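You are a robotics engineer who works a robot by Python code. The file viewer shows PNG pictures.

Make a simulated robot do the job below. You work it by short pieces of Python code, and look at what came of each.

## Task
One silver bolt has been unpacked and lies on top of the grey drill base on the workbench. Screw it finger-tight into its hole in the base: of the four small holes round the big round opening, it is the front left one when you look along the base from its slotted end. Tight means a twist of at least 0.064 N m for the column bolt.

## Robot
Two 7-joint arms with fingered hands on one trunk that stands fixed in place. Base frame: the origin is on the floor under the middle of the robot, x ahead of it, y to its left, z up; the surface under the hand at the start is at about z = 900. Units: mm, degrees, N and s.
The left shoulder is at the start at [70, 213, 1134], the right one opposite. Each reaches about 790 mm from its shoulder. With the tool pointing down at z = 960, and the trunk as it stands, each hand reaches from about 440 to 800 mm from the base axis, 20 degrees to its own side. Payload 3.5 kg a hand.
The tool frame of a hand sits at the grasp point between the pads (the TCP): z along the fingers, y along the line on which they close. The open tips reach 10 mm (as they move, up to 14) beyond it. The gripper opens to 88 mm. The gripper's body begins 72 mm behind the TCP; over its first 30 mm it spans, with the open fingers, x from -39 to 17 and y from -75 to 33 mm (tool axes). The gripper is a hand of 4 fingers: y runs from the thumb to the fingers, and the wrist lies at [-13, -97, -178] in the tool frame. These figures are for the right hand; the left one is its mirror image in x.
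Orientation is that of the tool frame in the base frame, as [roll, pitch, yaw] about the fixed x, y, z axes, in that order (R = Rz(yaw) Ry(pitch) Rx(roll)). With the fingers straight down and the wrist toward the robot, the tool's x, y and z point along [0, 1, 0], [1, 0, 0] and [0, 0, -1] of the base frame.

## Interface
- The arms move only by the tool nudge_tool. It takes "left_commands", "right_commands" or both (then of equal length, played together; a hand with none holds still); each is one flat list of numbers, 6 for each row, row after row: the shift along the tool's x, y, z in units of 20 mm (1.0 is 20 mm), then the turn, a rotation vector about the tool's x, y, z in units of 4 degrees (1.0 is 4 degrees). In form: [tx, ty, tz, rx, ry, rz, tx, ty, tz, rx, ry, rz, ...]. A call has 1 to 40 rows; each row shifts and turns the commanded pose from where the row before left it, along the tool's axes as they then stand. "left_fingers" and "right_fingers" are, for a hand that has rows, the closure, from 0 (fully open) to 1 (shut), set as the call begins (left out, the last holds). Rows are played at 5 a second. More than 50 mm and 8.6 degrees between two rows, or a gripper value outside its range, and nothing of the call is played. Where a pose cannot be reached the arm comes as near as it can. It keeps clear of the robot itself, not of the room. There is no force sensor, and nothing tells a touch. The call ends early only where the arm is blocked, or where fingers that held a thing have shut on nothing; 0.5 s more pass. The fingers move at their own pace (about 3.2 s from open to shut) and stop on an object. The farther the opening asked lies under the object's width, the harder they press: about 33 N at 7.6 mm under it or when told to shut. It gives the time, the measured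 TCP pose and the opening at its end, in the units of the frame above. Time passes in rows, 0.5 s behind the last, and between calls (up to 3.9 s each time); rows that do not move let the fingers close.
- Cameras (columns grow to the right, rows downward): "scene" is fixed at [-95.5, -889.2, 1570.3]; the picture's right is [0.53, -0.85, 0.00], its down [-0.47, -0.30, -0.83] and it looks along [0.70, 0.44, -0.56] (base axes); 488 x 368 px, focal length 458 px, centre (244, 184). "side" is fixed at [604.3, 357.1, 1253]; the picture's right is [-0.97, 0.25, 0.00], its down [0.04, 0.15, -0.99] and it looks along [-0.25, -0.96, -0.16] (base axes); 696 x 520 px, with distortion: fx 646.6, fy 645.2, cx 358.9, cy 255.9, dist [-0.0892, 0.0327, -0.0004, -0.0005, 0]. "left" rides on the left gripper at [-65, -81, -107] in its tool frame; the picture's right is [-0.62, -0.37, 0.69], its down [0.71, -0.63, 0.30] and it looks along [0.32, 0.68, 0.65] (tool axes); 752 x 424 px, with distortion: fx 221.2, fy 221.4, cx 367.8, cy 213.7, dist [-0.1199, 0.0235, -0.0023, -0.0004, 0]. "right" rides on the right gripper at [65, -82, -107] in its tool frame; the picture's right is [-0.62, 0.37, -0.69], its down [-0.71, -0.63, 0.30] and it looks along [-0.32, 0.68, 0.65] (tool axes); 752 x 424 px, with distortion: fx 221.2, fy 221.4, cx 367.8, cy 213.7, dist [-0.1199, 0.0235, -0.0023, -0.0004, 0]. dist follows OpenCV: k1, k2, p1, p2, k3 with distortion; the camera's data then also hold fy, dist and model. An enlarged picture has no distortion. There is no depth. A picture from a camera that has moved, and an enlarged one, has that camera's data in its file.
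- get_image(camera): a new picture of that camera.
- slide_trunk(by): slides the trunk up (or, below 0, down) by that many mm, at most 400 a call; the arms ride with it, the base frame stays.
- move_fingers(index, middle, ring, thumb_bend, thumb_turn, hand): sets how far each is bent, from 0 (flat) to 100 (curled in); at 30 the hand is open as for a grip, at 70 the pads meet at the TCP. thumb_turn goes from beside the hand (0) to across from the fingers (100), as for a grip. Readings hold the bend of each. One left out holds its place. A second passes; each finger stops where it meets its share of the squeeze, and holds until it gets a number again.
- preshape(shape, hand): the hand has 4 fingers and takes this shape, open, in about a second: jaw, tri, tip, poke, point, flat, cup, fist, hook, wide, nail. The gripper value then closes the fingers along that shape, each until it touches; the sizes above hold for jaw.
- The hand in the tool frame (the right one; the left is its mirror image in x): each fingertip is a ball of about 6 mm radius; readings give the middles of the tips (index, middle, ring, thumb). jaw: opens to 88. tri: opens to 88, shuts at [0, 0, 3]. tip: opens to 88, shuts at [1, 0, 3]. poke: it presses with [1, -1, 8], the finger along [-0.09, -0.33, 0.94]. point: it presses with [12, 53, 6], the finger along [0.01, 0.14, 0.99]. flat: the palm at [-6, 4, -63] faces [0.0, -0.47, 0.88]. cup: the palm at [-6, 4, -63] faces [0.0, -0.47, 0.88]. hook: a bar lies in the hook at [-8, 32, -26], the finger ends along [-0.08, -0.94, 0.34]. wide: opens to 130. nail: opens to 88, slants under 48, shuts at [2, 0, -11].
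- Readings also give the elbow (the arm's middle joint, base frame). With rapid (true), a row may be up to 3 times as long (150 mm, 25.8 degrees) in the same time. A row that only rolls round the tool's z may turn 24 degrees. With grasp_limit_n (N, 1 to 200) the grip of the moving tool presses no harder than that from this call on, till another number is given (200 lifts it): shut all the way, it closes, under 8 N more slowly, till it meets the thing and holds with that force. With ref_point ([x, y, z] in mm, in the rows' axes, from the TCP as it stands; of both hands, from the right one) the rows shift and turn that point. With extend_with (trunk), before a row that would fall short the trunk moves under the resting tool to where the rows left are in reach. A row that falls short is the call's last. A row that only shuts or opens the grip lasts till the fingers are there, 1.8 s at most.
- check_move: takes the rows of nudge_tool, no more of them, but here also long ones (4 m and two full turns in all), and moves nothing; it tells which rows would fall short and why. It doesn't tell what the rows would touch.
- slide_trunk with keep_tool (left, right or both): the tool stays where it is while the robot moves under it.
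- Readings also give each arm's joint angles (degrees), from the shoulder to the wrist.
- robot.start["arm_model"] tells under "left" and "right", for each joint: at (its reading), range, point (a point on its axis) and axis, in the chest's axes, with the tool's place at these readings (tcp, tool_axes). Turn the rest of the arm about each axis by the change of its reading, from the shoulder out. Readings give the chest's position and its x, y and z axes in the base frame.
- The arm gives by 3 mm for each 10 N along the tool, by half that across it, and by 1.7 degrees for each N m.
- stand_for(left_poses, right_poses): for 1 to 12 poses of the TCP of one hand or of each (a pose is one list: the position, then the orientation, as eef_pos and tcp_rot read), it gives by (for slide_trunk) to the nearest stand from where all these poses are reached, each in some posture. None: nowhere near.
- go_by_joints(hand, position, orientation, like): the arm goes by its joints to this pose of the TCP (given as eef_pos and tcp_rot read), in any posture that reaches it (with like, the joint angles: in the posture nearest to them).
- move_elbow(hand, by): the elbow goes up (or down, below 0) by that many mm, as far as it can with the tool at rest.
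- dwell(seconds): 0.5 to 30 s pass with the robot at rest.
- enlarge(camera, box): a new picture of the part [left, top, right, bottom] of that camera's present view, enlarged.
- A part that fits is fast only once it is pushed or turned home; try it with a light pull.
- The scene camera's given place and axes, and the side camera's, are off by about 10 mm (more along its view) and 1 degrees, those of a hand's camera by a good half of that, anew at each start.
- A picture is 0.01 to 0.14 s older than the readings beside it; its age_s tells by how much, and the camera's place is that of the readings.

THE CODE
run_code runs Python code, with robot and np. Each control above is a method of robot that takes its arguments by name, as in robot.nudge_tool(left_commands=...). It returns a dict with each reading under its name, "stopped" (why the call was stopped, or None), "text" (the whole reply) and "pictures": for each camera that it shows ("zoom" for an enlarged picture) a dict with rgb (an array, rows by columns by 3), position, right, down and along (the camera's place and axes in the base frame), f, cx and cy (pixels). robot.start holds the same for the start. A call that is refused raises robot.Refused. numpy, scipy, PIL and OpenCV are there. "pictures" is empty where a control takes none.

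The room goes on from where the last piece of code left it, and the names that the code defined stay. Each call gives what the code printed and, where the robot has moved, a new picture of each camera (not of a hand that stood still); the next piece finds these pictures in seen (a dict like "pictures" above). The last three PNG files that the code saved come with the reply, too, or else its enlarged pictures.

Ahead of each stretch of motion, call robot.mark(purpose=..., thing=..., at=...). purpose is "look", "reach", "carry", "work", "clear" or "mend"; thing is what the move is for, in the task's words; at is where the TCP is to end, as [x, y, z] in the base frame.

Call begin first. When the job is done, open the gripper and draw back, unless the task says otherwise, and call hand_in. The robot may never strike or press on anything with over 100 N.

Request:
begin()

```text
The code runs in /workdir/runs/start0.
time: 0.0
left_eef_pos: [460.8, -91.7, 1198.5]
left_tcp_rot: [180.0, -0.1, 90.0]
left_gripper_width: 87.6
left_shape: jaw
left_bend: [30.0, 30.0, 30.0, 30.0, 97.0]
left_fingertips: [[-4.5, 49.3, 3.0], [8.8, 49.8, 2.9], [23.2, 49.6, 0.8], [-0.1, -50.2, 1.3]]
left_joint angles: [159.1, -13.8, 61.4, 74.5, 62.1, -39.4, 0.2]
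left_elbow: [183.1, 118.5, 1389.4]
right_eef_pos: [355.9, -366.2, 1221.6]
right_tcp_rot: [180.0, 0.0, 90.0]
right_gripper_width: 87.6
right_shape: jaw
right_bend: [30.0, 30.0, 30.0, 30.0, 97.0]
right_fingertips: [[5.2, 48.7, 1.3], [-9.2, 49.6, 3.8], [-23.9, 49.9, -0.4], [-0.1, -49.9, 1.4]]
right_joint angles: [169.7, -16.1, -75.4, 110.0, -73.3, -37.6, -4.2]
right_elbow: [128.2, -160.2, 1416.3]
trunk travel left (down, up): [-697.0, 143.0]
chest position: [1.9, -0.7, 1133.5]
chest axes: [[1.0, 0.0002, -0.002], [-0.0002, 1.0, 0.0013], [0.002, -0.0013, 1.0]]
at 0 s; pictures: scene, right, left, side
```

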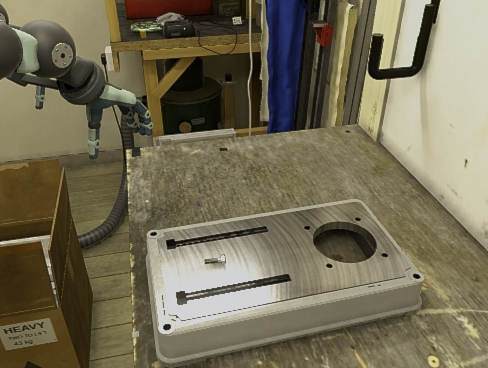

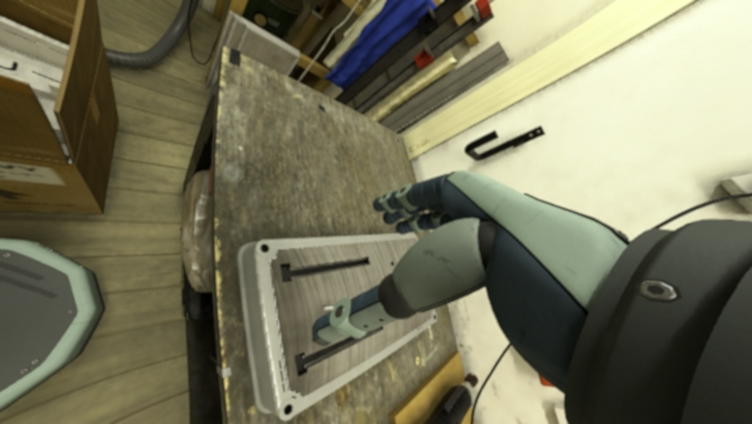

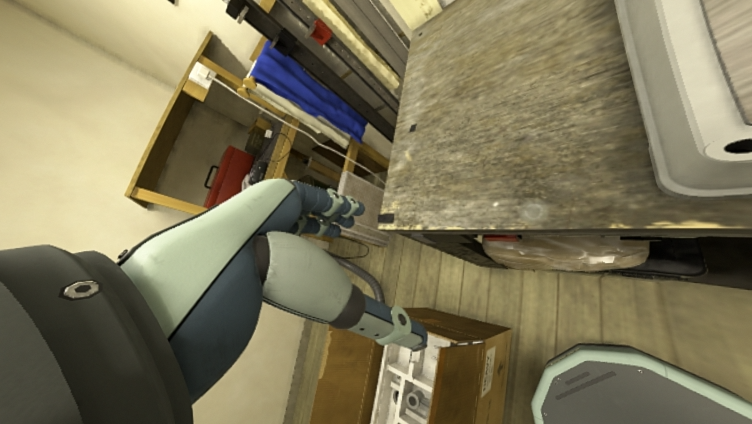

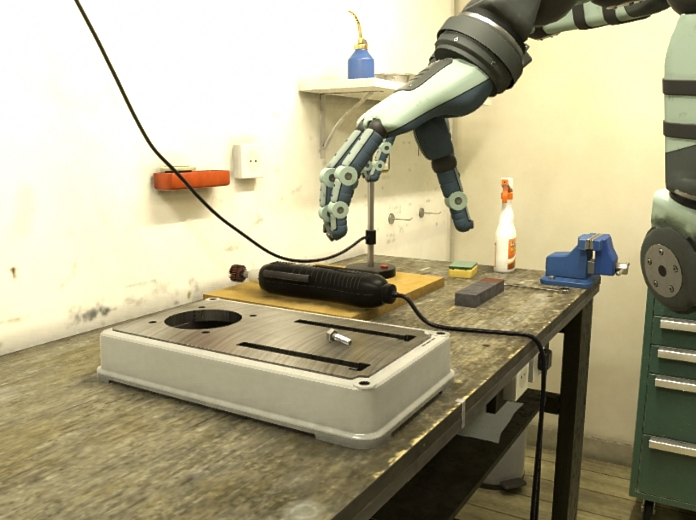

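```python
print(robot.start.keys())
print(robot.start['arm_model'])
for k,p in robot.start['pictures'].items():
    print(k,{a:b for a,b in p.items() if a!='rgb'})
from PIL import Image
def save(p,name): Image.fromarray(np.asarray(p['rgb']).astype(np.uint8)).save(name)
Z={}
def zoom(cam,box,name):
    r=robot.enlarge(camera=cam,box=box); p=r['pictures']['zoom']; Z[name]=p; save(p,name+'.png'); print(name,p['rgb'].shape,{a:b for a,b in p.items() if a!='rgb'}); return p
zoom('scene',[135,180,435,368],'sc_base')
zoom('side',[85,280,465,460],'si_base')
zoom('scene',[185,238,245,283],'sc_bolt')
```

```text
dict_keys(['stopped', 'text', 'time', 'left_eef_pos', 'left_tcp_rot', 'left_gripper_width', 'left_shape', 'left_bend', 'left_fingertips', 'left_joint angles', 'left_elbow', 'right_eef_pos', 'right_tcp_rot', 'right_gripper_width', 'right_shape', 'right_bend', 'right_fingertips', 'right_joint angles', 'right_elbow', 'trunk travel left (down, up)', 'chest position', 'chest axes', 'pictures', 'arm_model'])
{'left': {'at': [159.14, -13.8, 61.36, 74.53, 62.15, -39.39, 0.2], 'range': [[-66.0, 170.0], [-23.0, 147.0], [-147.0, 147.0], [2.0, 144.0], [-84.0, 84.0], [-115.0, 115.0], [-172.0, 172.0]], 'point': [[67.8, 146.8, 0.1], [67.8, 214.3, 0.0], [98.2, 193.3, 80.5], [180.1, 119.6, 257.6], [287.0, -76.6, 261.6], [357.4, -76.7, 244.8], [390.6, -76.8, 201.0]], 'axis': [[0.0, -1.0, 0.0013], [-0.9351, 0.0004, 0.3543], [-0.344, 0.2373, -0.9085], [0.8612, 0.4653, -0.2046], [0.2318, -0.0012, 0.9728], [-0.0025, -1.0, -0.0007], [-0.6047, 0.0009, 0.7965]], 'slides': [False, False, False, False, False, False, False], 'tcp': [454.9, -89.5, 67.3], 'tool_axes': [[-0.0003, 1.0, -0.0014], [1.0, 0.0003, 0.0036], [0.0036, -0.0014, -1.0]]}, 'right': {'at': [169.75, -16.11, -75.35, 110.02, -73.34, -37.58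, -4.19], 'range': [[-66.0, 170.0], [-23.0, 147.0], [-147.0, 147.0], [2.0, 144.0], [-84.0, 84.0], [-115.0, 115.0], [-172.0, 172.0]], 'point': [[67.8, -144.0, 0.5], [67.8, -211.5, 0.6], [82.7, -186.8, 84.3], [126.2, -156.1, 285.9], [182.6, -372.3, 288.1], [252.3, -375.6, 269.1], [285.6, -375.7, 225.3]], 'axis': [[0.0, -1.0, 0.0013], [0.9844, -0.0002, -0.176], [0.1691, 0.2787, 0.9454], [0.94, 0.2426, -0.2397], [-0.2603, 0.0563, -0.9639], [-0.0584, -0.9974, -0.0425], [0.6051, -0.0015, -0.7962]], 'slides': [False, False, False, False, False, False, False], 'tcp': [349.9, -363.3, 91.6], 'tool_axes': [[0.0002, 1.0, -0.0017], [1.0, -0.0002, 0.0041], [0.0041, -0.0017, -1.0]]}}
scene {'position': array([ -95.5, -889.2, 1570.3]), 'right': array([ 0.5324, -0.8465,  0.    ]), 'down': array([-0.4721, -0.2969, -0.83  ]), 'along': array([ 0.7026,  0.4419, -0.5577]), 'f': 457.9, 'cx': 244.0, 'cy': 184.0, 'age_s': 0.086}
right {'position': array([ 275. , -302.4, 1328.1]), 'right': array([ 0.3677, -0.6215,  0.6918]), 'down': array([-0.6308, -0.7132, -0.3056]), 'along': array([ 0.6833, -0.324 , -0.6543]), 'f': 221.2, 'cx': 367.8, 'cy': 213.7, 'fy': 221.4, 'dist': array([-0.1199,  0.0235, -0.0023, -0.0004,  0.    ]), 'model': 'radial', 'age_s': 0.087}
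left {'position': array([ 379.9, -157.4, 1305.9]), 'right': array([-0.3692, -0.6194, -0.6929]), 'down': array([-0.6306,  0.7146, -0.3027]), 'along': array([ 0.6826,  0.3252, -0.6544]), 'f': 221.2, 'cx': 367.8, 'cy': 213.7, 'fy': 221.4, 'dist': array([-0.1199,  0.0235, -0.0023, -0.0004,  0.    ]), 'model': 'radial', 'age_s': 0.089}
side {'position': array([ 604.3,  357.1, 1253. ]), 'right': array([-0.9681,  0.2506,  0.    ]), 'down': array([ 0.0399,  0.1541, -0.9872]), 'along': array([-0.2474, -0.9557, -0.1592]), 'f': 646.6, 'cx': 358.9, 'cy': 255.9, 'fy': 645.2, 'dist': array([-0.0892,  0.0327, -0.0004, -0.0005,  0.    ]), 'model': 'radial', 'age_s': 0.083}
sc_base (368, 488, 3) {'position': array([ -95.5, -889.2, 1570.3]), 'right': array([ 0.5324, -0.8465,  0.    ]), 'down': array([-0.4721, -0.2969, -0.83  ]), 'along': array([ 0.7026,  0.4419, -0.5577]), 'f': 744.9, 'cx': 177.3, 'cy': 68.7, 'age_s': 0.086}
si_base (517, 696, 3) {'position': array([ 604.3,  357.1, 1253. ]), 'right': array([-0.9681,  0.2506,  0.    ]), 'down': array([ 0.0399,  0.1541, -0.9872]), 'along': array([-0.2474, -0.9557, -0.1592]), 'f': 1160.9, 'cx': 503.1, 'cy': 48.7, 'age_s': 0.083}
sc_bolt (368, 488, 3) {'position': array([ -95.5, -889.2, 1570.3]), 'right': array([ 0.5324, -0.8465,  0.    ]), 'down': array([-0.4721, -0.2969, -0.83  ]), 'along': array([ 0.7026,  0.4419, -0.5577]), 'f': 3724.6, 'cx': 479.9, 'cy': -438.2, 'age_s': 0.086}
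at 0 s; pictures: sc_base.png, si_base.png, sc_bolt.png
```

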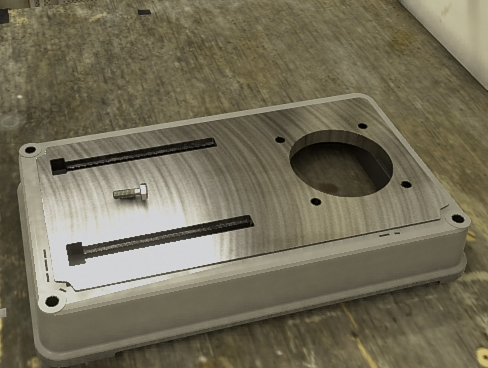

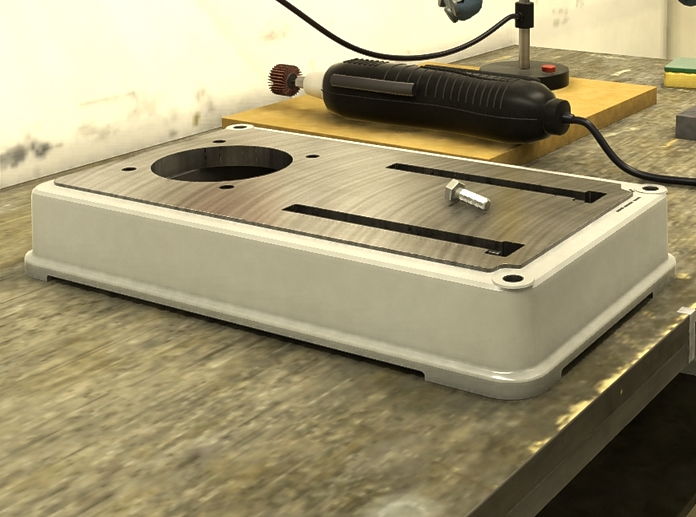

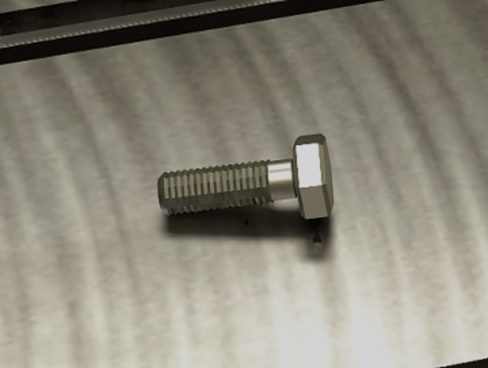

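```python
zoom('side',[310,315,370,360],'si_bolt')
zoom('right',[230,215,450,424],'r_base')
zoom('left',[590,0,752,210],'l_base')
```

```text
si_bolt (517, 696, 3) {'position': array([ 604.3,  357.1, 1253. ]), 'right': array([-0.9681,  0.2506,  0.    ]), 'down': array([ 0.0399,  0.1541, -0.9872]), 'along': array([-0.2474, -0.9557, -0.1592]), 'f': 7375.8, 'cx': 564.0, 'cy': -676.7, 'age_s': 0.083}
r_base (421, 752, 3) {'position': array([ 275. , -302.4, 1328.1]), 'right': array([ 0.3677, -0.6215,  0.6918]), 'down': array([-0.6308, -0.7132, -0.3056]), 'along': array([ 0.6833, -0.324 , -0.6543]), 'f': 379.9, 'cx': 433.1, 'cy': -2.3, 'age_s': 0.087}
l_base (421, 752, 3) {'position': array([ 379.9, -157.4, 1305.9]), 'right': array([-0.3692, -0.6194, -0.6929]), 'down': array([-0.6306,  0.7146, -0.3027]), 'along': array([ 0.6826,  0.3252, -0.6544]), 'f': 376.6, 'cx': -208.1, 'cy': 423.9, 'age_s': 0.089}
at 0 s; pictures: si_bolt.png, r_base.png, l_base.png
```

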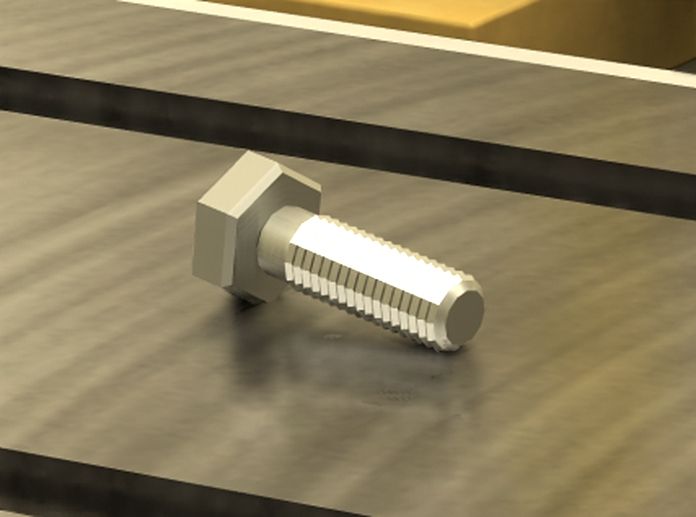

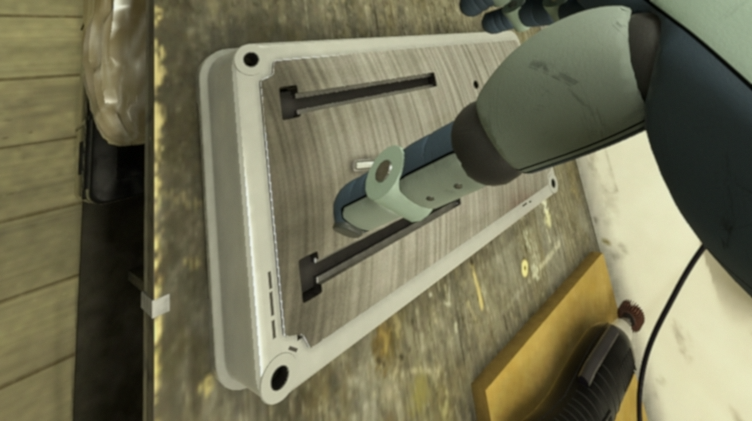

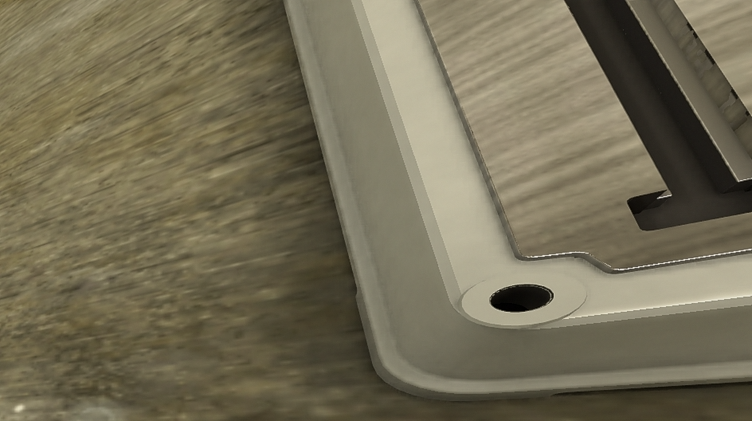

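```python
zoom('side',[140,275,280,380],'si_holes')
zoom('scene',[295,205,395,280],'sc_holes')
zoom('side',[330,310,460,407],'si_near')
```

```text
si_holes (517, 696, 3) {'position': array([ 604.3,  357.1, 1253. ]), 'right': array([-0.9681,  0.2506,  0.    ]), 'down': array([ 0.0399,  0.1541, -0.9872]), 'along': array([-0.2474, -0.9557, -0.1592]), 'f': 3131.4, 'cx': 1076.2, 'cy': -93.1, 'age_s': 0.083}
sc_holes (368, 488, 3) {'position': array([ -95.5, -889.2, 1570.3]), 'right': array([ 0.5324, -0.8465,  0.    ]), 'down': array([-0.4721, -0.2969, -0.83  ]), 'along': array([ 0.7026,  0.4419, -0.5577]), 'f': 2234.7, 'cx': -248.9, 'cy': -101.5, 'age_s': 0.086}
si_near (517, 696, 3) {'position': array([ 604.3,  357.1, 1253. ]), 'right': array([-0.9681,  0.2506,  0.    ]), 'down': array([ 0.0399,  0.1541, -0.9872]), 'along': array([-0.2474, -0.9557, -0.1592]), 'f': 3401.8, 'cx': 156.3, 'cy': -285.5, 'age_s': 0.083}
at 0 s; pictures: si_holes.png, sc_holes.png, si_near.png
```

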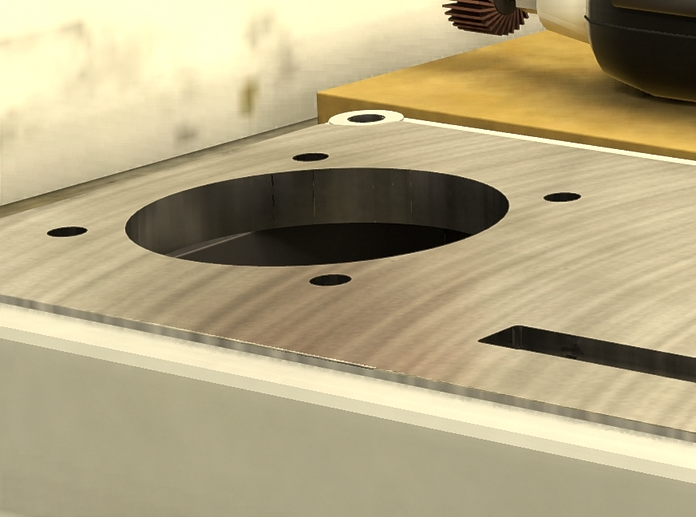

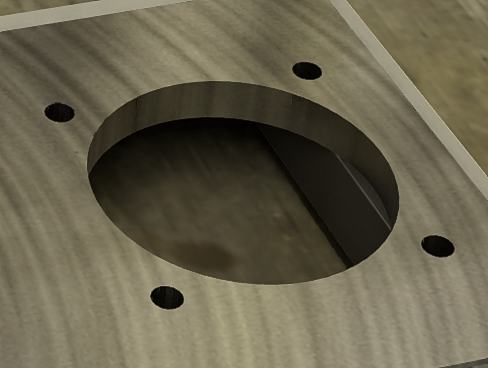

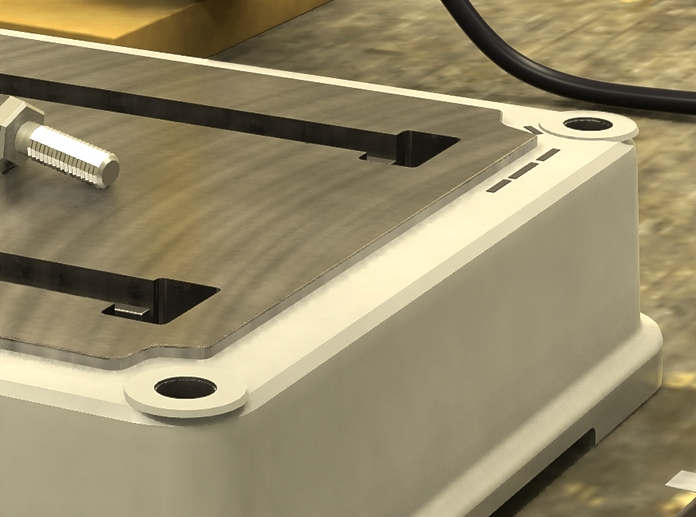

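```python
def ray(p,u,v):
    d=p['along']+p['right']*(u-p['cx'])/p['f']+p['down']*(v-p['cy'])/p.get('fy',p['f'])
    return np.array(p['position'],float), d/np.linalg.norm(d)
def tri(obs):
    A=np.zeros((3,3));b=np.zeros(3);rs=[]
    for n,u,v in obs:
        o,d=ray(Z[n],u,v);M=np.eye(3)-np.outer(d,d);A+=M;b+=M@o;rs.append((o,M))
    x=np.linalg.solve(A,b)
    return x.round(1),[round(float(np.linalg.norm(M@(x-o))),1) for o,M in rs]
OBS={
'hFL':[('sc_holes',59,112),('si_holes',330,280),('r_base',476,85)],
'hFR':[('sc_holes',167,297.5),('si_holes',562,197)],
'hBL':[('sc_holes',307,70.5),('si_holes',67,231.5)],
'hBR':[('sc_holes',437.5,246),('si_holes',310.5,157)],
'cFL':[('sc_base',30,149.5),('si_near',185.5,388),('r_base',250.5,60),('l_base',521.5,298)],
'cFR':[('sc_base',52,301),('si_near',588,124),('r_base',280,378)],
'cBR':[('sc_base',457.5,218.5),('si_holes',366,118),('r_base',553,183)],
'tip':[('sc_bolt',161,193),('si_bolt',465,317)],
'head':[('sc_bolt',298,178),('si_bolt',277,238)],
}
for k,o in OBS.items(): print(k,tri(o))
zoom('scene',[135,215,235,290],'sc_FL')
zoom('scene',[145,270,245,345],'sc_FR')
zoom('scene',[60,70,180,160],'sc_hand')
```

```text
hFL (array([ 590.7, -609.9,  978.1]), [4.7, 6.5, 4.1])
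hFR (array([ 510. , -696.1,  981. ]), [4.7, 4.7])
hBL (array([ 671.5, -690.7,  980.1]), [5.4, 5.4])
hBR (array([ 592.4, -773. ,  981.2]), [5.3, 5.3])
cFL (array([ 411.5, -353.6,  974.9]), [4.5, 5.0, 2.9, 1.5])
cFR (array([ 245.9, -529.3,  976.8]), [2.9, 3.8, 3.5])
cBR (array([ 573. , -834.6,  976.4]), [4.7, 8.0, 6.0])
tip (array([ 392.3, -500. ,  984.4]), [3.1, 3.1])
head (array([ 410.2, -525.7,  988.2]), [3.6, 3.6])
sc_FL (368, 488, 3) {'position': array([ -95.5, -889.2, 1570.3]), 'right': array([ 0.5324, -0.8465,  0.    ]), 'down': array([-0.4721, -0.2969, -0.83  ]), 'along': array([ 0.7026,  0.4419, -0.5577]), 'f': 2234.7, 'cx': 531.9, 'cy': -150.3, 'age_s': 0.086}
sc_FR (368, 488, 3) {'position': array([ -95.5, -889.2, 1570.3]), 'right': array([ 0.5324, -0.8465,  0.    ]), 'down': array([-0.4721, -0.2969, -0.83  ]), 'along': array([ 0.7026,  0.4419, -0.5577]), 'f': 2234.7, 'cx': 483.1, 'cy': -418.7, 'age_s': 0.086}
sc_hand (368, 488, 3) {'position': array([ -95.5, -889.2, 1570.3]), 'right': array([ 0.5324, -0.8465,  0.    ]), 'down': array([-0.4721, -0.2969, -0.83  ]), 'along': array([ 0.7026,  0.4419, -0.5577]), 'f': 1862.3, 'cx': 748.3, 'cy': 464.6, 'age_s': 0.086}
at 0 s; pictures: sc_FL.png, sc_FR.png, sc_hand.png
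```

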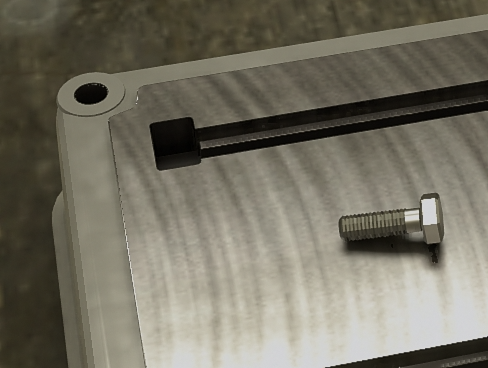

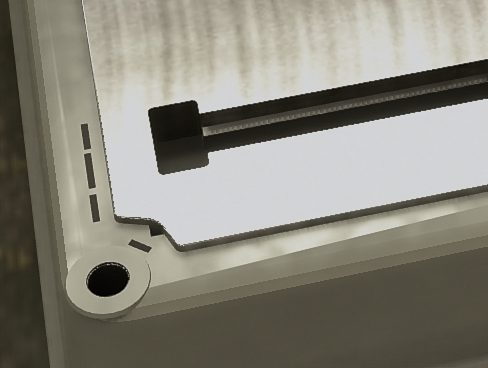

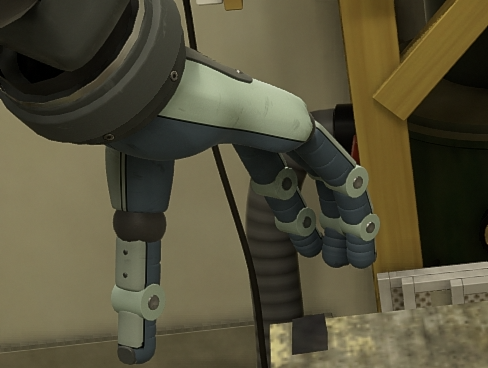

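```python
import time
p=zoom('scene',[297,220,317,235],'sc_h1')
a=np.asarray(p['rgb']).astype(float)/255
Image.fromarray((255*a**0.45).astype(np.uint8)).save('sc_h1.png')
zoom('side',[305,150,425,250],'si_lf')
zoom('side',[420,180,500,240],'si_lt')
```

```text
sc_h1 (368, 488, 3) {'position': array([ -95.5, -889.2, 1570.3]), 'right': array([ 0.5324, -0.8465,  0.    ]), 'down': array([-0.4721, -0.2969, -0.83  ]), 'along': array([ 0.7026,  0.4419, -0.5577]), 'f': 7327.0, 'cx': -764.0, 'cy': -512.0, 'age_s': 0.086}
si_lf (517, 696, 3) {'position': array([ 604.3,  357.1, 1253. ]), 'right': array([-0.9681,  0.2506,  0.    ]), 'down': array([ 0.0399,  0.1541, -0.9872]), 'along': array([-0.2474, -0.9557, -0.1592]), 'f': 3326.4, 'cx': 316.1, 'cy': 547.5, 'age_s': 0.083}
si_lt (517, 696, 3) {'position': array([ 604.3,  357.1, 1253. ]), 'right': array([-0.9681,  0.2506,  0.    ]), 'down': array([ 0.0399,  0.1541, -0.9872]), 'along': array([-0.2474, -0.9557, -0.1592]), 'f': 5526.7, 'cx': -520.2, 'cy': 653.4, 'age_s': 0.083}
at 0 s; pictures: sc_h1.png, si_lf.png, si_lt.png
```

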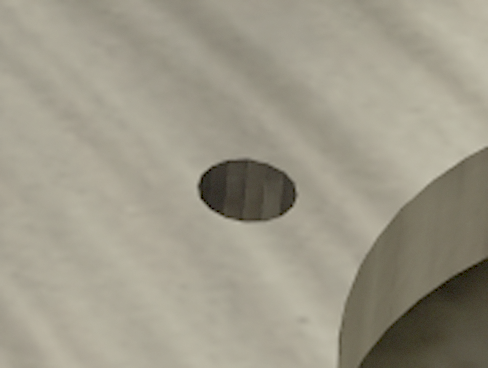

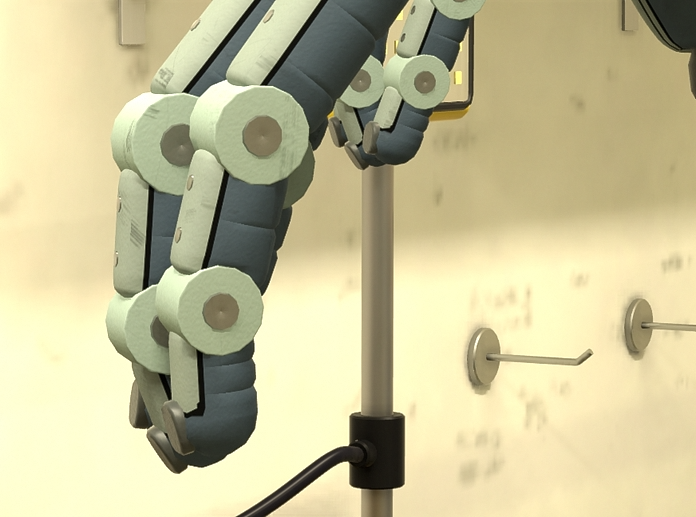

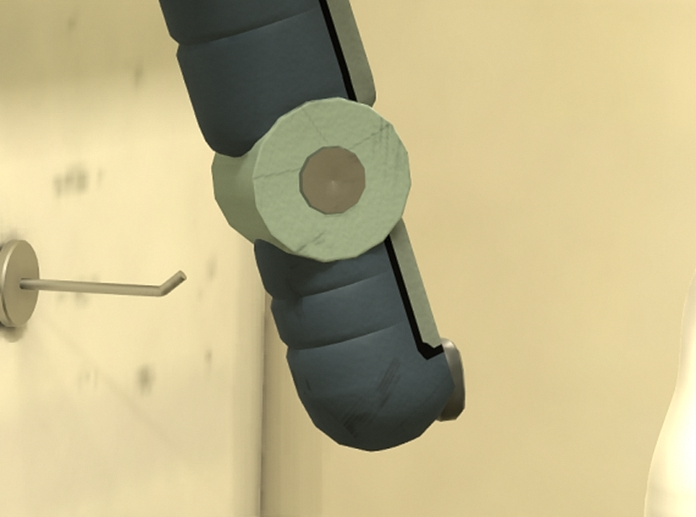

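```python
from scipy.spatial.transform import Rotation as Rot
from scipy.optimize import least_squares
import cv2
from scipy import ndimage as ndi
def Rrpy(r): return Rot.from_euler('xyz',r,degrees=True).as_matrix()
def rpy(R): return Rot.from_matrix(R).as_euler('xyz',degrees=True)
def rv(v): return Rot.from_rotvec(np.radians(v)).as_matrix()
def blob(name,u,v,rad,frac=0.5):
    g=np.asarray(Z[name]['rgb']).astype(float).mean(2)
    u0,v0=int(round(u)),int(round(v))
    x0,y0=max(u0-rad,0),max(v0-rad,0)
    s=g[y0:v0+rad+1,x0:u0+rad+1]
    dark=np.median(g[v0-1:v0+2,u0-1:u0+2]); br=np.percentile(s,70)
    m=s<dark+(br-dark)*frac
    l,n=ndi.label(m); m=ndi.binary_fill_holes(l==l[v0-y0,u0-x0])
    yy,xx=np.nonzero(m)
    return xx.mean()+x0+0.5,yy.mean()+y0+0.5,m.sum(),np.ptp(xx)+1,np.ptp(yy)+1
OBS['cFL'][0]=('sc_FL',91,93); OBS['cFR'][0]=('sc_FR',108,279)
for k,o in OBS.items():
    if k in('tip','head'): continue
    for n,u,v in o:
        rad={'r_base':14,'sc_base':9,'l_base':45,'si_near':45}.get(n,30)
        if n=='r_base' and k in('hFL','cBR'): rad=6
        print(k,n,u,v,np.round(blob(n,u,v,rad),1))
zoom('right',[290,290,380,360],'r_thumb')
zoom('side',[355,150,405,190],'si_rf')
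zoom('scene',[20,80,60,115],'sc_rt')
```

```text
hFL sc_holes 59 112 [ 59.7 112.6 452.   31.   20. ]
hFL si_holes 330 280 [330.3 280.3 360.   42.   12. ]
hFL r_base 476 85 [476.   84.5  24.    4.    7. ]
hFR sc_holes 167 297.5 [167.2 297.7 609.   34.   24. ]
hFR si_holes 562 197 [562.3 197.4 267.   37.    9. ]
hBL sc_holes 307 70.5 [307.1  70.9 411.   30.   18. ]
hBL si_holes 67 231.5 [ 67.2 231.9 309.   40.   10. ]
hBR sc_holes 437.5 246 [437.9 246.2 554.   34.   23. ]
hBR si_holes 310.5 157 [310.9 157.1 230.   37.    8. ]
cFL sc_FL 91 93 [ 91.2  93.7 576.   34.   22. ]
cFL si_near 185.5 388 [ 185.7  387.9 1098.    63.    22. ]
cFL r_base 250.5 60 [251.1  59.7 165.   15.   14. ]
cFL l_base 521.5 298 [ 521.6  298.1 1356.    64.    28. ]
cFR sc_FR 108 279 [ 107.9  279.4 1150.    43.    35. ]
cFR si_near 588 124 [588.1 124.1 539.   50.   14. ]
cFR r_base 280 378 [279.6 378.  306.   17.   24. ]
cBR sc_base 457.5 218.5 [458.1 218.9  79.   12.    9. ]
cBR si_holes 366 118 [366.5 118.4 233.   37.    9. ]
cBR r_base 553 183 [553.4 183.3  20.    3.    8. ]
r_thumb (421, 752, 3) {'position': array([ 275. , -302.4, 1328.1]), 'right': array([ 0.3677, -0.6215,  0.6918]), 'down': array([-0.6308, -0.7132, -0.3056]), 'along': array([ 0.6833, -0.324 , -0.6543]), 'f': 1159.9, 'cx': 561.4, 'cy': -406.9, 'age_s': 0.087}
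si_rf (517, 696, 3) {'position': array([ 604.3,  357.1, 1253. ]), 'right': array([-0.9681,  0.2506,  0.    ]), 'down': array([ 0.0399,  0.1541, -0.9872]), 'along': array([-0.2474, -0.9557, -0.1592]), 'f': 8284.1, 'cx': 77.2, 'cy': 1363.7, 'age_s': 0.083}
sc_rt (368, 488, 3) {'position': array([ -95.5, -889.2, 1570.3]), 'right': array([ 0.5324, -0.8465,  0.    ]), 'down': array([-0.4721, -0.2969, -0.83  ]), 'along': array([ 0.7026,  0.4419, -0.5577]), 'f': 4814.9, 'cx': 2388.9, 'cy': 1093.5, 'age_s': 0.086}
at 0 s; pictures: r_thumb.png, si_rf.png, sc_rt.png
```

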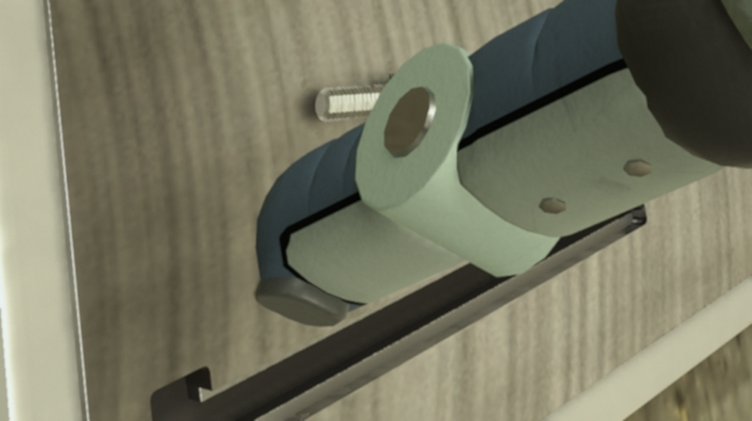

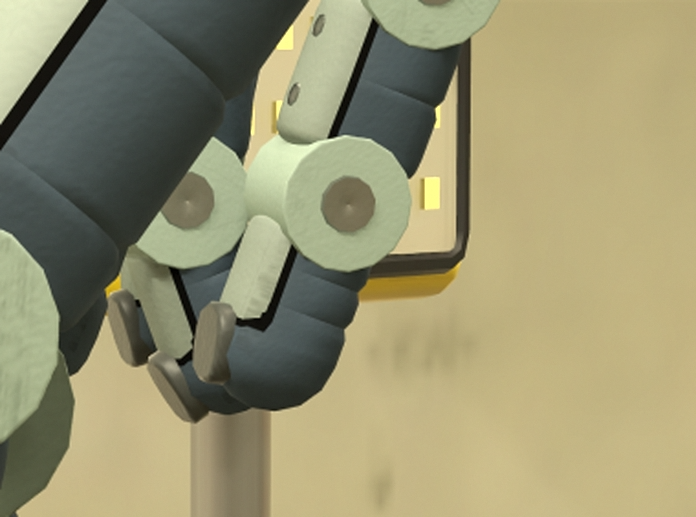

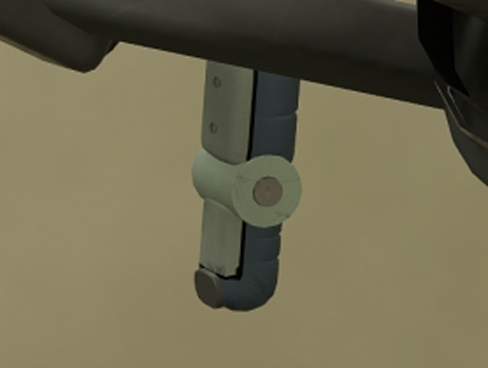

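```python
S=robot.start
CAM={}  # zoom name -> (camera, pose id)
for n in Z: CAM[n]=({'sc':'scene','si':'side','r':'right','l':'left'}[n.split('_')[0]],0)
OB={
'hFL':[('sc_holes',59.7,112.6),('si_holes',330.3,280.3),('r_base',476.5,84.5)],
'hFR':[('sc_holes',167.2,297.7),('si_holes',562.3,197.4)],
'hBL':[('sc_holes',307.1,70.9),('si_holes',67.2,231.9)],
'hBR':[('sc_holes',437.9,246.2),('si_holes',310.9,157.1)],
'cFL':[('sc_FL',91.2,93.7),('si_near',185.7,387.9),('r_base',251.1,59.7),('l_base',521.6,298.1)],
'cFR':[('sc_FR',107.9,279.4),('si_near',588.1,124.1),('r_base',279.6,378)],
'cBR':[('sc_base',458.1,218.9),('si_holes',366.5,118.4),('r_base',553.4,183.3)],
}
def tipw(r,hand,i): return np.array(r[hand+'_eef_pos'])+Rrpy(r[hand+'_tcp_rot'])@np.array(r[hand+'_fingertips'][i])
KN=[(tipw(S,'left',3),[('si_lt',370,368),('sc_hand',138,346)]),
    (tipw(S,'left',2),[('si_lf',212,418)]),
    (tipw(S,'right',0),[('si_rf',280,347)]),
    (tipw(S,'right',3),[('sc_rt',238,272),('r_thumb',330,235)])]
cams=['scene','side','right','left']
def campose(p,e,e2=None):
    R=np.stack([p['right'],p['down'],p['along']],1); U,_,Vt=np.linalg.svd(R); R=U@Vt
    if e2 is not None: e=e+e2
    return np.array(p['position'])+R@e[:3], R@rv(e[3:])
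def proj_(p,o,R,X):
    q=(np.asarray(X)-o)@R
    return np.stack([p['cx']+p['f']*q[...,0]/q[...,2],p['cy']+p['f']*q[...,1]/q[...,2]],-1),q[...,2]
F0={'scene':458,'side':646,'right':221,'left':221}
def BA():
    global E,PT,EP,COV
    names=list(OB); poses=sorted({CAM[n] for o in OB.values() for n,_,_ in o if CAM[n][0] in('right','left')})
    x0=np.concatenate([np.zeros(24)]+[tri(OB[k])[0] for k in names]+[np.zeros(6*len(poses))])
    def un(x):
        return dict(zip(cams,x[:24].reshape(4,6))),dict(zip(names,x[24:24+3*len(names)].reshape(-1,3))),dict(zip(poses,x[24+3*len(names):].reshape(-1,6)))
    def res(x):
        E,P,EP=un(x); r=[]
        for c in cams:
            s=np.array([6,6,10,.6,.6,.6])*(1 if c in('scene','side') else .55); r+=list(E[c]/s)
        for k in EP: r+=list(EP[k]/np.array([.3,.3,.3,.08,.08,.08]))
        for k in names:
            for n,u,v in OB[k]:
                p=Z[n];c=CAM[n][0];o,R=campose(p,E[c],EP.get(CAM[n]));q,d=proj_(p,o,R,P[k]); r+=list((q-[u,v])/np.hypot(0.4,0.08*p['f']/F0[c]))
        for X,ob in KN:
            for n,u,v in ob:
                p=Z[n];o,R=campose(p,E[CAM[n][0]]);q,d=proj_(p,o,R,X); r+=list((q-[u,v])*d/p['f']/1.2)
        for g in 'hc':
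            zs=np.array([P[k][2] for k in names if k[0]==g or (g=='h' and k[0]=='s')]); r+=list((zs-zs.mean())/0.1)
        return np.array(r)
    s=least_squares(res,x0); E,PT,EP=un(s.x); COV=np.linalg.inv(s.jac.T@s.jac); sd=np.sqrt(np.diag(COV)); sE,sP,_=un(sd)
    print('chi2',2*s.cost,'dof',len(s.fun)-len(x0),'max',np.abs(s.fun).max())
    for c in cams: print(c,E[c].round(2),sE[c].round(2))
    for k in names: print(k,PT[k].round(1),sP[k].round(1))
    return s
s=BA()
for a,b in [('hFL','hFR'),('hFL','hBL'),('hBL','hBR'),('hFR','hBR'),('hFL','hBR'),('hFR','hBL'),('cFL','cFR'),('cFR','cBR')]:
    d=PT[b]-PT[a]; print(a,b,np.linalg.norm(d).round(2),np.degrees(np.arctan2(d[1],d[0])).round(2))
def cp(n): return campose(Z[n],E[CAM[n][0]],EP.get(CAM[n]))
def proj(n,X): o,R=cp(n); return proj_(Z[n],o,R,X)[0]
def ray2(n,u,v):
    p=Z[n];o,R=cp(n);d=R@np.array([(u-p['cx'])/p['f'],(v-p['cy'])/p['f'],1]);return o,d/np.linalg.norm(d)
def tri2(obs):
    A=np.zeros((3,3));b=np.zeros(3);rs=[]
    for n,u,v in obs:
        o,d=ray2(n,u,v);M=np.eye(3)-np.outer(d,d);A+=M;b+=M@o;rs.append((o,M))
    x=np.linalg.solve(A,b)
    return x.round(2),[round(float(np.linalg.norm(M@(x-o))),2) for o,M in rs]
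def onz(n,u,v,z): o,d=ray2(n,u,v); return o+d*(z-o[2])/d[2]
print(tri2(OBS['tip']),tri2(OBS['head']))
for X,ob in KN:
    for n,u,v in ob: print(n,(u,v),proj(n,X).round(1))
```

```text
chi2 16299.008601143603 dof 36 max 59.90357261307306
scene [ -6.89  20.98 246.7    6.33  -7.14  -1.43] [2.74 1.71 3.73 0.13 0.15 0.1 ]
side [ 34.97  -6.87 155.71   0.51  -2.76  -2.16] [1.34 0.84 3.88 0.06 0.15 0.06]
right [  8.26 -13.27  16.5    4.75  -4.28  -0.74] [1.07 1.14 1.07 0.24 0.16 0.18]
left [-2.14 -1.73  9.8   0.01 -0.22 -0.1 ] [3.14 1.75 2.66 0.32 0.31 0.3 ]
hFL [ 555.1 -482.5 1042.2] [1.7 1.8 1.3]
hFR [ 499.8 -551.7 1041.7] [1.6 2.2 1.3]
hBL [ 617.1 -531.8 1042.1] [2.2 2.1 1.3]
hBR [ 562.5 -599.8 1041.7] [2.  2.4 1.3]
cFL [ 414.2 -306.6 1041.2] [0.8 1.2 1.3]
cFR [ 295.1 -460.  1040.6] [1.  1.7 1.3]
cBR [ 549.9 -647.8 1040.8] [2.  2.7 1.3]
hFL hFR 88.6 -128.64
hFL hBL 79.19 -38.49
hBL hBR 87.23 -128.73
hFR hBR 79.06 -37.5
hFL hBR 117.57 -86.39
hFR hBL 118.97 9.64
cFL cFR 194.22 -127.84
cFR cBR 316.6 -36.39
(array([ 406.18, -416.57, 1045.02]), [0.73, 0.73]) (array([ 420.34, -434.47, 1047.54]), [0.96, 0.96])
si_lt (370, 368) [429.7 481.3]
sc_hand (138, 346) [-35.5 162.7]
si_lf (212, 418) [-112.6  465.4]
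si_rf (280, 347) [211.3 310.7]
sc_rt (238, 272) [809.5 826.3]
r_thumb (330, 235) [225.3 657.5]
at 0 s; pictures: none, as the robot has not moved
```

```python
KN=[(tipw(S,'left',3),[('si_lt',370,368),('sc_rt',238,272)]),
    (tipw(S,'left',2),[('si_lf',212,418)]),
    (tipw(S,'right',0),[('si_rf',280,347)]),
    (tipw(S,'right',3),[('sc_hand',138,346),('r_thumb',330,235)])]
E={c:np.zeros(6) for c in cams};EP={}
for X,ob in KN:
    for n,u,v in ob: print(n,(u,v),proj(n,X).round(1))
s=BA()
for a,b in [('hFL','hFR'),('hFL','hBL'),('hBL','hBR'),('hFR','hBR'),('hFL','hBR'),('hFR','hBL'),('cFL','cFR'),('cFR','cBR')]:
    d=PT[b]-PT[a]; print(a,b,np.linalg.norm(d).round(2),np.degrees(np.arctan2(d[1],d[0])).round(2))
print(tri2(OBS['tip']),tri2(OBS['head']))
for X,ob in KN:
    for n,u,v in ob: print(n,(u,v),proj(n,X).round(1))
```

```text
si_lt (370, 368) [333.2 405.2]
sc_rt (238, 272) [257.3 220.9]
si_lf (212, 418) [196.7 435.4]
si_rf (280, 347) [226.7 398.2]
sc_hand (138, 346) [146.6 322.1]
r_thumb (330, 235) [318.8 201.4]
chi2 15.371883931630496 dof 36 max 2.281700045348623
scene [ 2.77 -6.59 -0.5   0.13  0.02  0.12] [2.74 2.23 4.85 0.14 0.15 0.11]
side [-0.62 -0.93  3.19 -0.44 -0.25 -0.06] [1.7  0.89 4.27 0.05 0.15 0.06]
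right [-2.51 -1.06  3.71  0.03  0.75 -0.08] [1.03 1.15 1.1  0.23 0.14 0.16]
left [-1.2  -3.7   2.91  0.1  -0.1  -0.23] [3.15 1.99 2.92 0.32 0.31 0.29]
hFL [ 597.2 -610.3  977.9] [2.  2.5 1.5]
hFR [ 518.7 -692.9  977.9] [1.9 2.8 1.5]
hBL [ 679.5 -688.5  977.9] [2.5 3.  1.5]
hBR [ 601.  -771.1  977.9] [2.3 3.3 1.5]
cFL [ 417.4 -353.5  975.6] [0.9 1.3 1.5]
cFR [ 252.8 -527.   975.7] [1.3 1.8 1.5]
cBR [ 579.7 -837.   975.6] [2.4 3.7 1.5]
hFL hFR 113.96 -133.57
hFL hBL 113.52 -43.54
hBL hBR 113.92 -133.55
hFR hBR 113.55 -43.52
hFL hBR 160.8 -88.65
hFR hBL 160.9 1.56
cFL cFR 239.21 -133.5
cFR cBR 450.52 -43.47
(array([ 401.3 , -493.67,  982.61]), [0.12, 0.12]) (array([ 419.07, -519.75,  986.27]), [0.09, 0.09])
si_lt (370, 368) [371.4 372.8]
sc_rt (238, 272) [241.3 271.4]
si_lf (212, 418) [215.2 416.3]
si_rf (280, 347) [271.8 340.6]
sc_hand (138, 346) [139.  344.9]
r_thumb (330, 235) [318.9 235.9]
at 0 s; pictures: none, as the robot has not moved
```

```python
def up(name,box,k,out):
    im=Image.fromarray(np.asarray(Z[name]['rgb']).astype(np.uint8)).crop(box); im=im.resize((im.width*k,im.height*k),Image.BICUBIC); im.save(out)
def boltlines(U,a,ph,L=31.25,Rv=9.38,H=6.6,r=5.0):
    # U underside centre, a axis toward head, ph phase
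    a=a/np.linalg.norm(a); ref=np.array([0,0,1.]) if abs(a[2])<0.9 else np.array([1.,0,0])
    e1=ref-a*(a@ref);e1/=np.linalg.norm(e1);e2=np.cross(a,e1)
    ring=lambda c,R,n,p0=0:np.array([c+R*(np.cos(t)*e1+np.sin(t)*e2) for t in np.radians(p0)+np.arange(n+1)*2*np.pi/n])
    h0=ring(U+a*0.8,Rv,6,ph);h1=ring(U+a*(H-0.8),Rv,6,ph)
    return [h0,h1]+[np.array([h0[i],h1[i]]) for i in range(6)]+[ring(U,r,24),ring(U-a*(L-1.2),r,24),ring(U-a*L,r-1.4,24),np.array([U+a*H,U-a*L])]
def overlay(name,lines,out,box=None,k=2,gam=1):
    a=np.asarray(Z[name]['rgb']).astype(np.uint8)
    if gam!=1: a=(255*(a/255.)**gam).astype(np.uint8)
    if box is None: box=(0,0,a.shape[1],a.shape[0])
    a=cv2.resize(a[box[1]:box[3],box[0]:box[2]],None,fx=k,fy=k,interpolation=cv2.INTER_CUBIC)
    for l in lines:
        q=(proj(name,l)-box[:2])*k-0.5
        cv2.polylines(a,[np.round(q*16).astype(np.int32)],False,(255,0,0),1,cv2.LINE_AA,4)
    if out: Image.fromarray(a).save(out)
    return a
U0=tri2(OBS['head'])[0];T0=tri2(OBS['tip'])[0];a0=(U0-T0)/np.linalg.norm(U0-T0);print(np.linalg.norm(U0-T0),a0,np.degrees(np.arcsin(a0[2])),np.degrees(np.arctan2(a0[1],a0[0])))
overlay('si_bolt',boltlines(U0,a0,0),'o1.png',(160,120,520,390),3)
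overlay('sc_bolt',boltlines(U0,a0,0),'o2.png',(140,110,360,260),5)
```

```text
31.77003147621982 [ 0.55933215 -0.82089941  0.11520291] 6.615328581483104 -55.73085088774329
at 0 s; pictures: o1.png, o2.png
```

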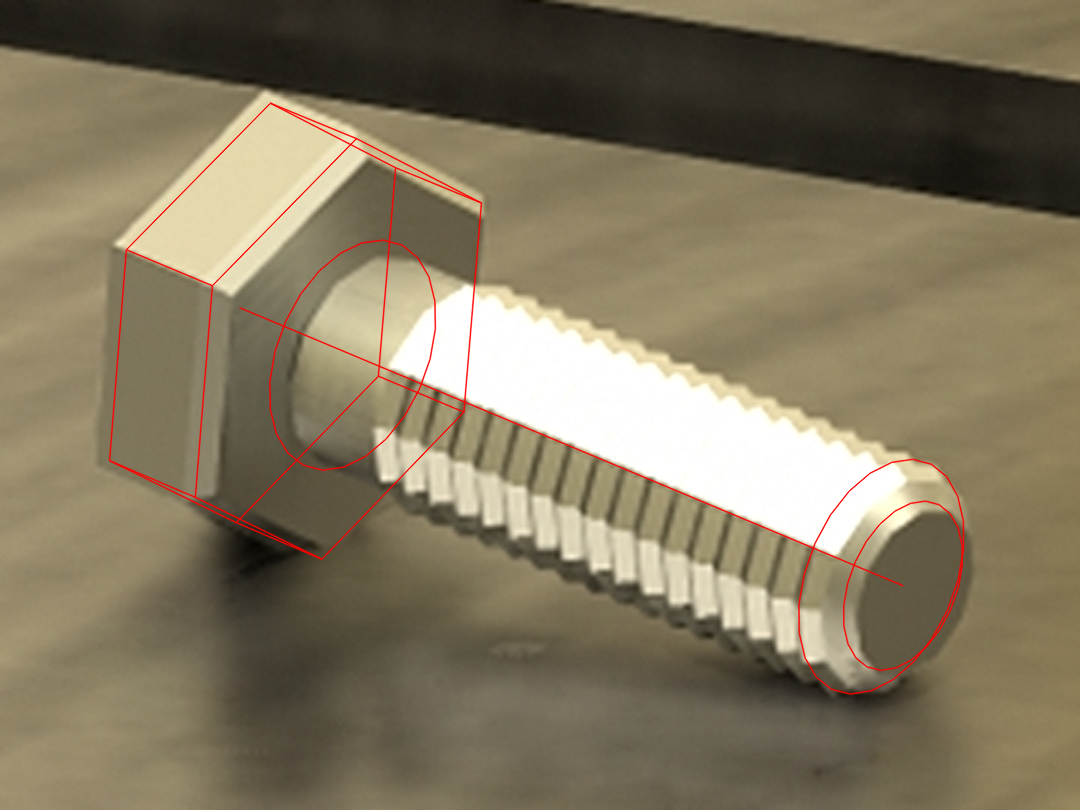

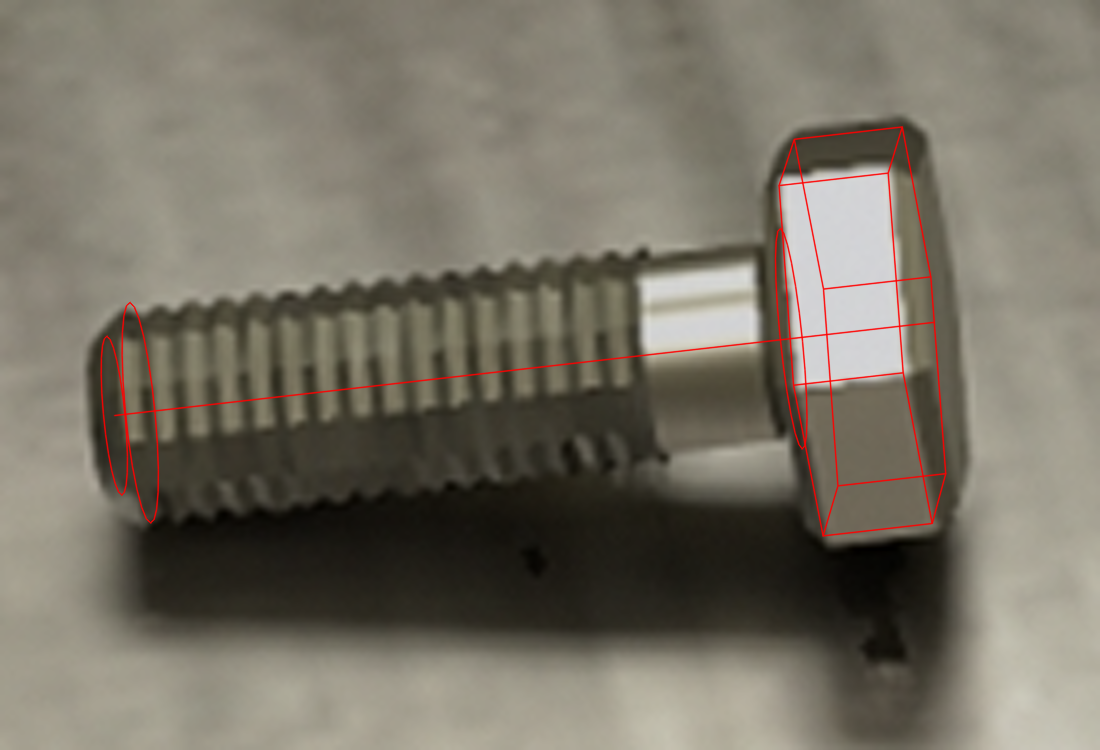

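```python
AM=S['arm_model']['right']
q0=np.array(AM['at']);QL=np.array(AM['range']);JP=np.array(AM['point']);JA=np.array(AM['axis']);JA/=np.linalg.norm(JA,axis=1)[:,None]
CP=np.array(S['chest position']);CR=np.array(S['chest axes']).T
def rotax(a,t):
    K=np.array([[0,-a[2],a[1]],[a[2],0,-a[0]],[-a[1],a[0],0]]);t=np.radians(t);return np.eye(3)+np.sin(t)*K+(1-np.cos(t))*K@K
def FK(q,dz=0,full=False):
    R=np.eye(3);t=np.zeros(3);pts=[];axs=[]
    for i in range(7):
        pts.append(R@JP[i]+t);axs.append(R@JA[i])
        Ri=rotax(JA[i],q[i]-q0[i]);t=t+R@(JP[i]-Ri@JP[i]);R=R@Ri
    c=CP+[0,0,dz]
    p=c+CR@(R@AM['tcp']+t);Rt=CR@R@np.array(AM['tool_axes']).T
    if full: return p,Rt,c+np.array(pts)@CR.T,np.array(axs)@CR.T
    return p,Rt
print(FK(q0))
def IK(p,R,q,dz=0,it=60,mar=3):
    q=np.array(q,float)
    lo,hi=QL[:,0]+mar,QL[:,1]-mar
    for k in range(it):
        pp,RR,pts,axs=FK(q,dz,True)
        e=np.r_[p-pp,200*Rot.from_matrix(R@RR.T).as_rotvec()]
        if np.linalg.norm(e)<0.05: break
        J=np.vstack([np.cross(axs,pp-pts).T,200*axs.T])
        w=np.ones(7)
        for _ in range(3):
            Jw=J*w; dq=w*(Jw.T@np.linalg.solve(Jw@Jw.T+60*np.eye(6),e))
            bad=((q<=lo+1e-6)&(dq<0))|((q>=hi-1e-6)&(dq>0))
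            if not bad.any(): break
            w[bad]=0
        dq=np.degrees(dq);dq*=min(1,15/max(np.abs(dq).max(),1e-9));q=np.clip(q+dq,lo,hi)
    return q,np.linalg.norm(e)
def RT(yaw,tilt=0,tx=0):
    # tilt>0: the tool's +x side goes down (hand leans toward +x)
    return Rrpy([180,0,yaw])@rv([0,-tilt,0])@rv([tx,0,0])
print(RT(90,30).round(2))
rng=np.random.default_rng(0)
def IKm(p,R,dz=0,n=8):
    best=None
    for k in range(n):
        qq,e=IK(p,R,q0 if k==0 else rng.uniform(QL[:,0],QL[:,1]),dz)
        if best is None or e<best[1]: best=(qq,e)
        if e<0.2:break
    return best
HOLE=PT['hFL'].copy()
for dz in (0,-100,100):
  print('dz',dz)
  for tilt in (-45,-25,0,25,45):
    ok=[y for y in range(-180,180,10) if IKm(HOLE+[0,0,15],RT(y,tilt),dz,4)[1]<0.5]
    print(tilt,ok)
HC=U0+a0*3.2
for tilt,y in ((-35,124.3),(45,-55.7),(0,124.3)):
    print(tilt,y,IKm(HC,RT(y,tilt)))
```

```text
(array([ 352.05586, -364.0491 , 1223.92791]), array([[-3.40000000e-06,  1.00000824e+00,  2.10034000e-03],
       [ 1.00000225e+00, -5.33000000e-06, -3.99180000e-04],
       [-4.00400000e-04,  2.09974000e-03, -1.00001041e+00]]))
[[ 0.    1.   -0.  ]
 [ 0.87 -0.   -0.5 ]
 [-0.5   0.   -0.87]]
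dz 0
-45 [-60, -50, -40, -30, -20, -10, 0, 10, 20, 30, 40, 50]
-25 [-40, -30, -20, -10, 0, 10, 20, 30, 40, 50, 60]
0 [10, 20, 30, 40, 50, 60, 70, 80]
25 [40, 50, 60, 70, 80, 90, 100, 110, 120, 130]
45 [50, 60, 70, 80, 90, 100, 110, 120, 130, 140, 150, 160]
dz -100
-45 [-50, -40, -30, -20, -10, 0, 10, 20, 30, 40, 50]
-25 [-30, -20, -10, 0, 10, 20, 30, 40, 50]
0 [20, 30, 40, 50, 60, 70]
25 [50, 60, 70, 80, 90, 100, 110, 120]
45 [50, 60, 70, 80, 90, 100, 110, 120, 130, 140, 150]
dz 100
-45 [-50, -40, -30, -20, -10, 0, 10, 20, 30, 40, 50]
-25 [-30, -20, -10, 0, 10, 20, 30, 40, 50, 60]
0 [10, 20, 30, 40, 50, 60, 70, 80]
25 [40, 50, 60, 70, 80, 90, 100, 110, 120, 130]
45 [60, 70, 80, 90, 100, 110, 120, 130, 140, 150]
-35 124.3 (array([117.13566156,  67.62912803,  20.11799457,  38.67505686,
       -30.0879534 , -96.37163947, -38.90924719]), np.float64(0.003166513318697213))
45 -55.7 (array([ 105.42978747,   21.30727487,  -43.50192462,   38.09167063,
         12.286281  , -112.        ,   68.02381226]), np.float64(29.027971525332525))
0 124.3 (array([139.82293852,  36.2118673 , -58.58501255,  75.12205664,
       -72.6651147 , -31.09373607, -44.35936519]), np.float64(0.04683680649717381))
at 0 s; pictures: none, as the robot has not moved
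```

```python
robot.mark(purpose='reach',thing='silver bolt',at=[float(x) for x in HC.round(0)])
r=robot.preshape(shape='tip',hand='right');print(r['text'])
LAST=r;PID=1
def zoomat(cam,X,half,name,pr=False):
    # box round a 3D point, half width in px of the full picture
    p=robot.get_image(camera=cam)['pictures'][cam] if cam in('right','left') else S['pictures'][cam]
    o,R=campose(p,E[cam]);q=(np.asarray(X)-o)@R
    K=np.array([[p['f'],0,p['cx']],[0,p.get('fy',p['f']),p['cy']],[0,0,1]])
    uv=cv2.projectPoints(q.reshape(1,3),np.zeros(3),np.zeros(3),K,np.array(p.get('dist',np.zeros(5)),float))[0].ravel()
    h,w=p['rgb'].shape[:2];hv=half*h/w
    u=np.clip(uv[0],half,w-half);v=np.clip(uv[1],hv,h-hv)
    box=[int(round(u-half)),int(round(v-hv)),int(round(u+half)),int(round(v+hv))]
    z=robot.enlarge(camera=cam,box=box)['pictures']['zoom'];Z[name]=z;CAM[name]=(cam,PID);save(z,name+'.png')
    if pr: print(name,box,z['f'],z['cx'],z['cy'])
    return z
P=np.array(r['right_eef_pos'])
zoomat('scene',P+[-20,0,50],70,'sc_1');zoomat('side',P+[-30,0,60],110,'si_1');zoomat('right',P,110,'r_1')
```

```text
time: 0.9
left_eef_pos: [460.9, -91.4, 1198.9]
left_tcp_rot: [-179.9, -0.1, 90.0]
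left_gripper_width: 87.6
left_shape: jaw
left_bend: [30.0, 30.0, 30.0, 30.0, 97.0]
left_fingertips: [[-4.5, 49.3, 3.0], [8.8, 49.8, 2.9], [23.2, 49.6, 0.8], [-0.1, -50.2, 1.3]]
left_joint angles: [159.2, -13.8, 61.2, 74.4, 62.2, -39.6, 0.0]
left_elbow: [183.1, 118.5, 1389.4]
right_eef_pos: [356.0, -365.8, 1221.8]
right_tcp_rot: [180.0, -0.1, 90.0]
right_gripper_width: 88.3
right_shape: tip
right_bend: [31.0, 90.0, 93.0, 33.0, 97.0]
right_fingertips: [[0.5, 49.2, 2.8], [-7.2, -3.6, -35.5], [-21.5, -6.0, -42.9], [-0.1, -49.9, 1.4]]
right_joint angles: [169.8, -16.1, -75.3, 109.9, -73.4, -37.6, -4.0]
right_elbow: [128.2, -160.2, 1416.3]
trunk travel left (down, up): [-697.0, 143.0]
chest position: [1.9, -0.7, 1133.5]
chest axes: [[1.0, 0.0, -0.0019], [0.0, 1.0, 0.0013], [0.0019, -0.0013, 1.0]]
at 1 s; pictures: scene, side, sc_1.png, si_1.png, r_1.png
```

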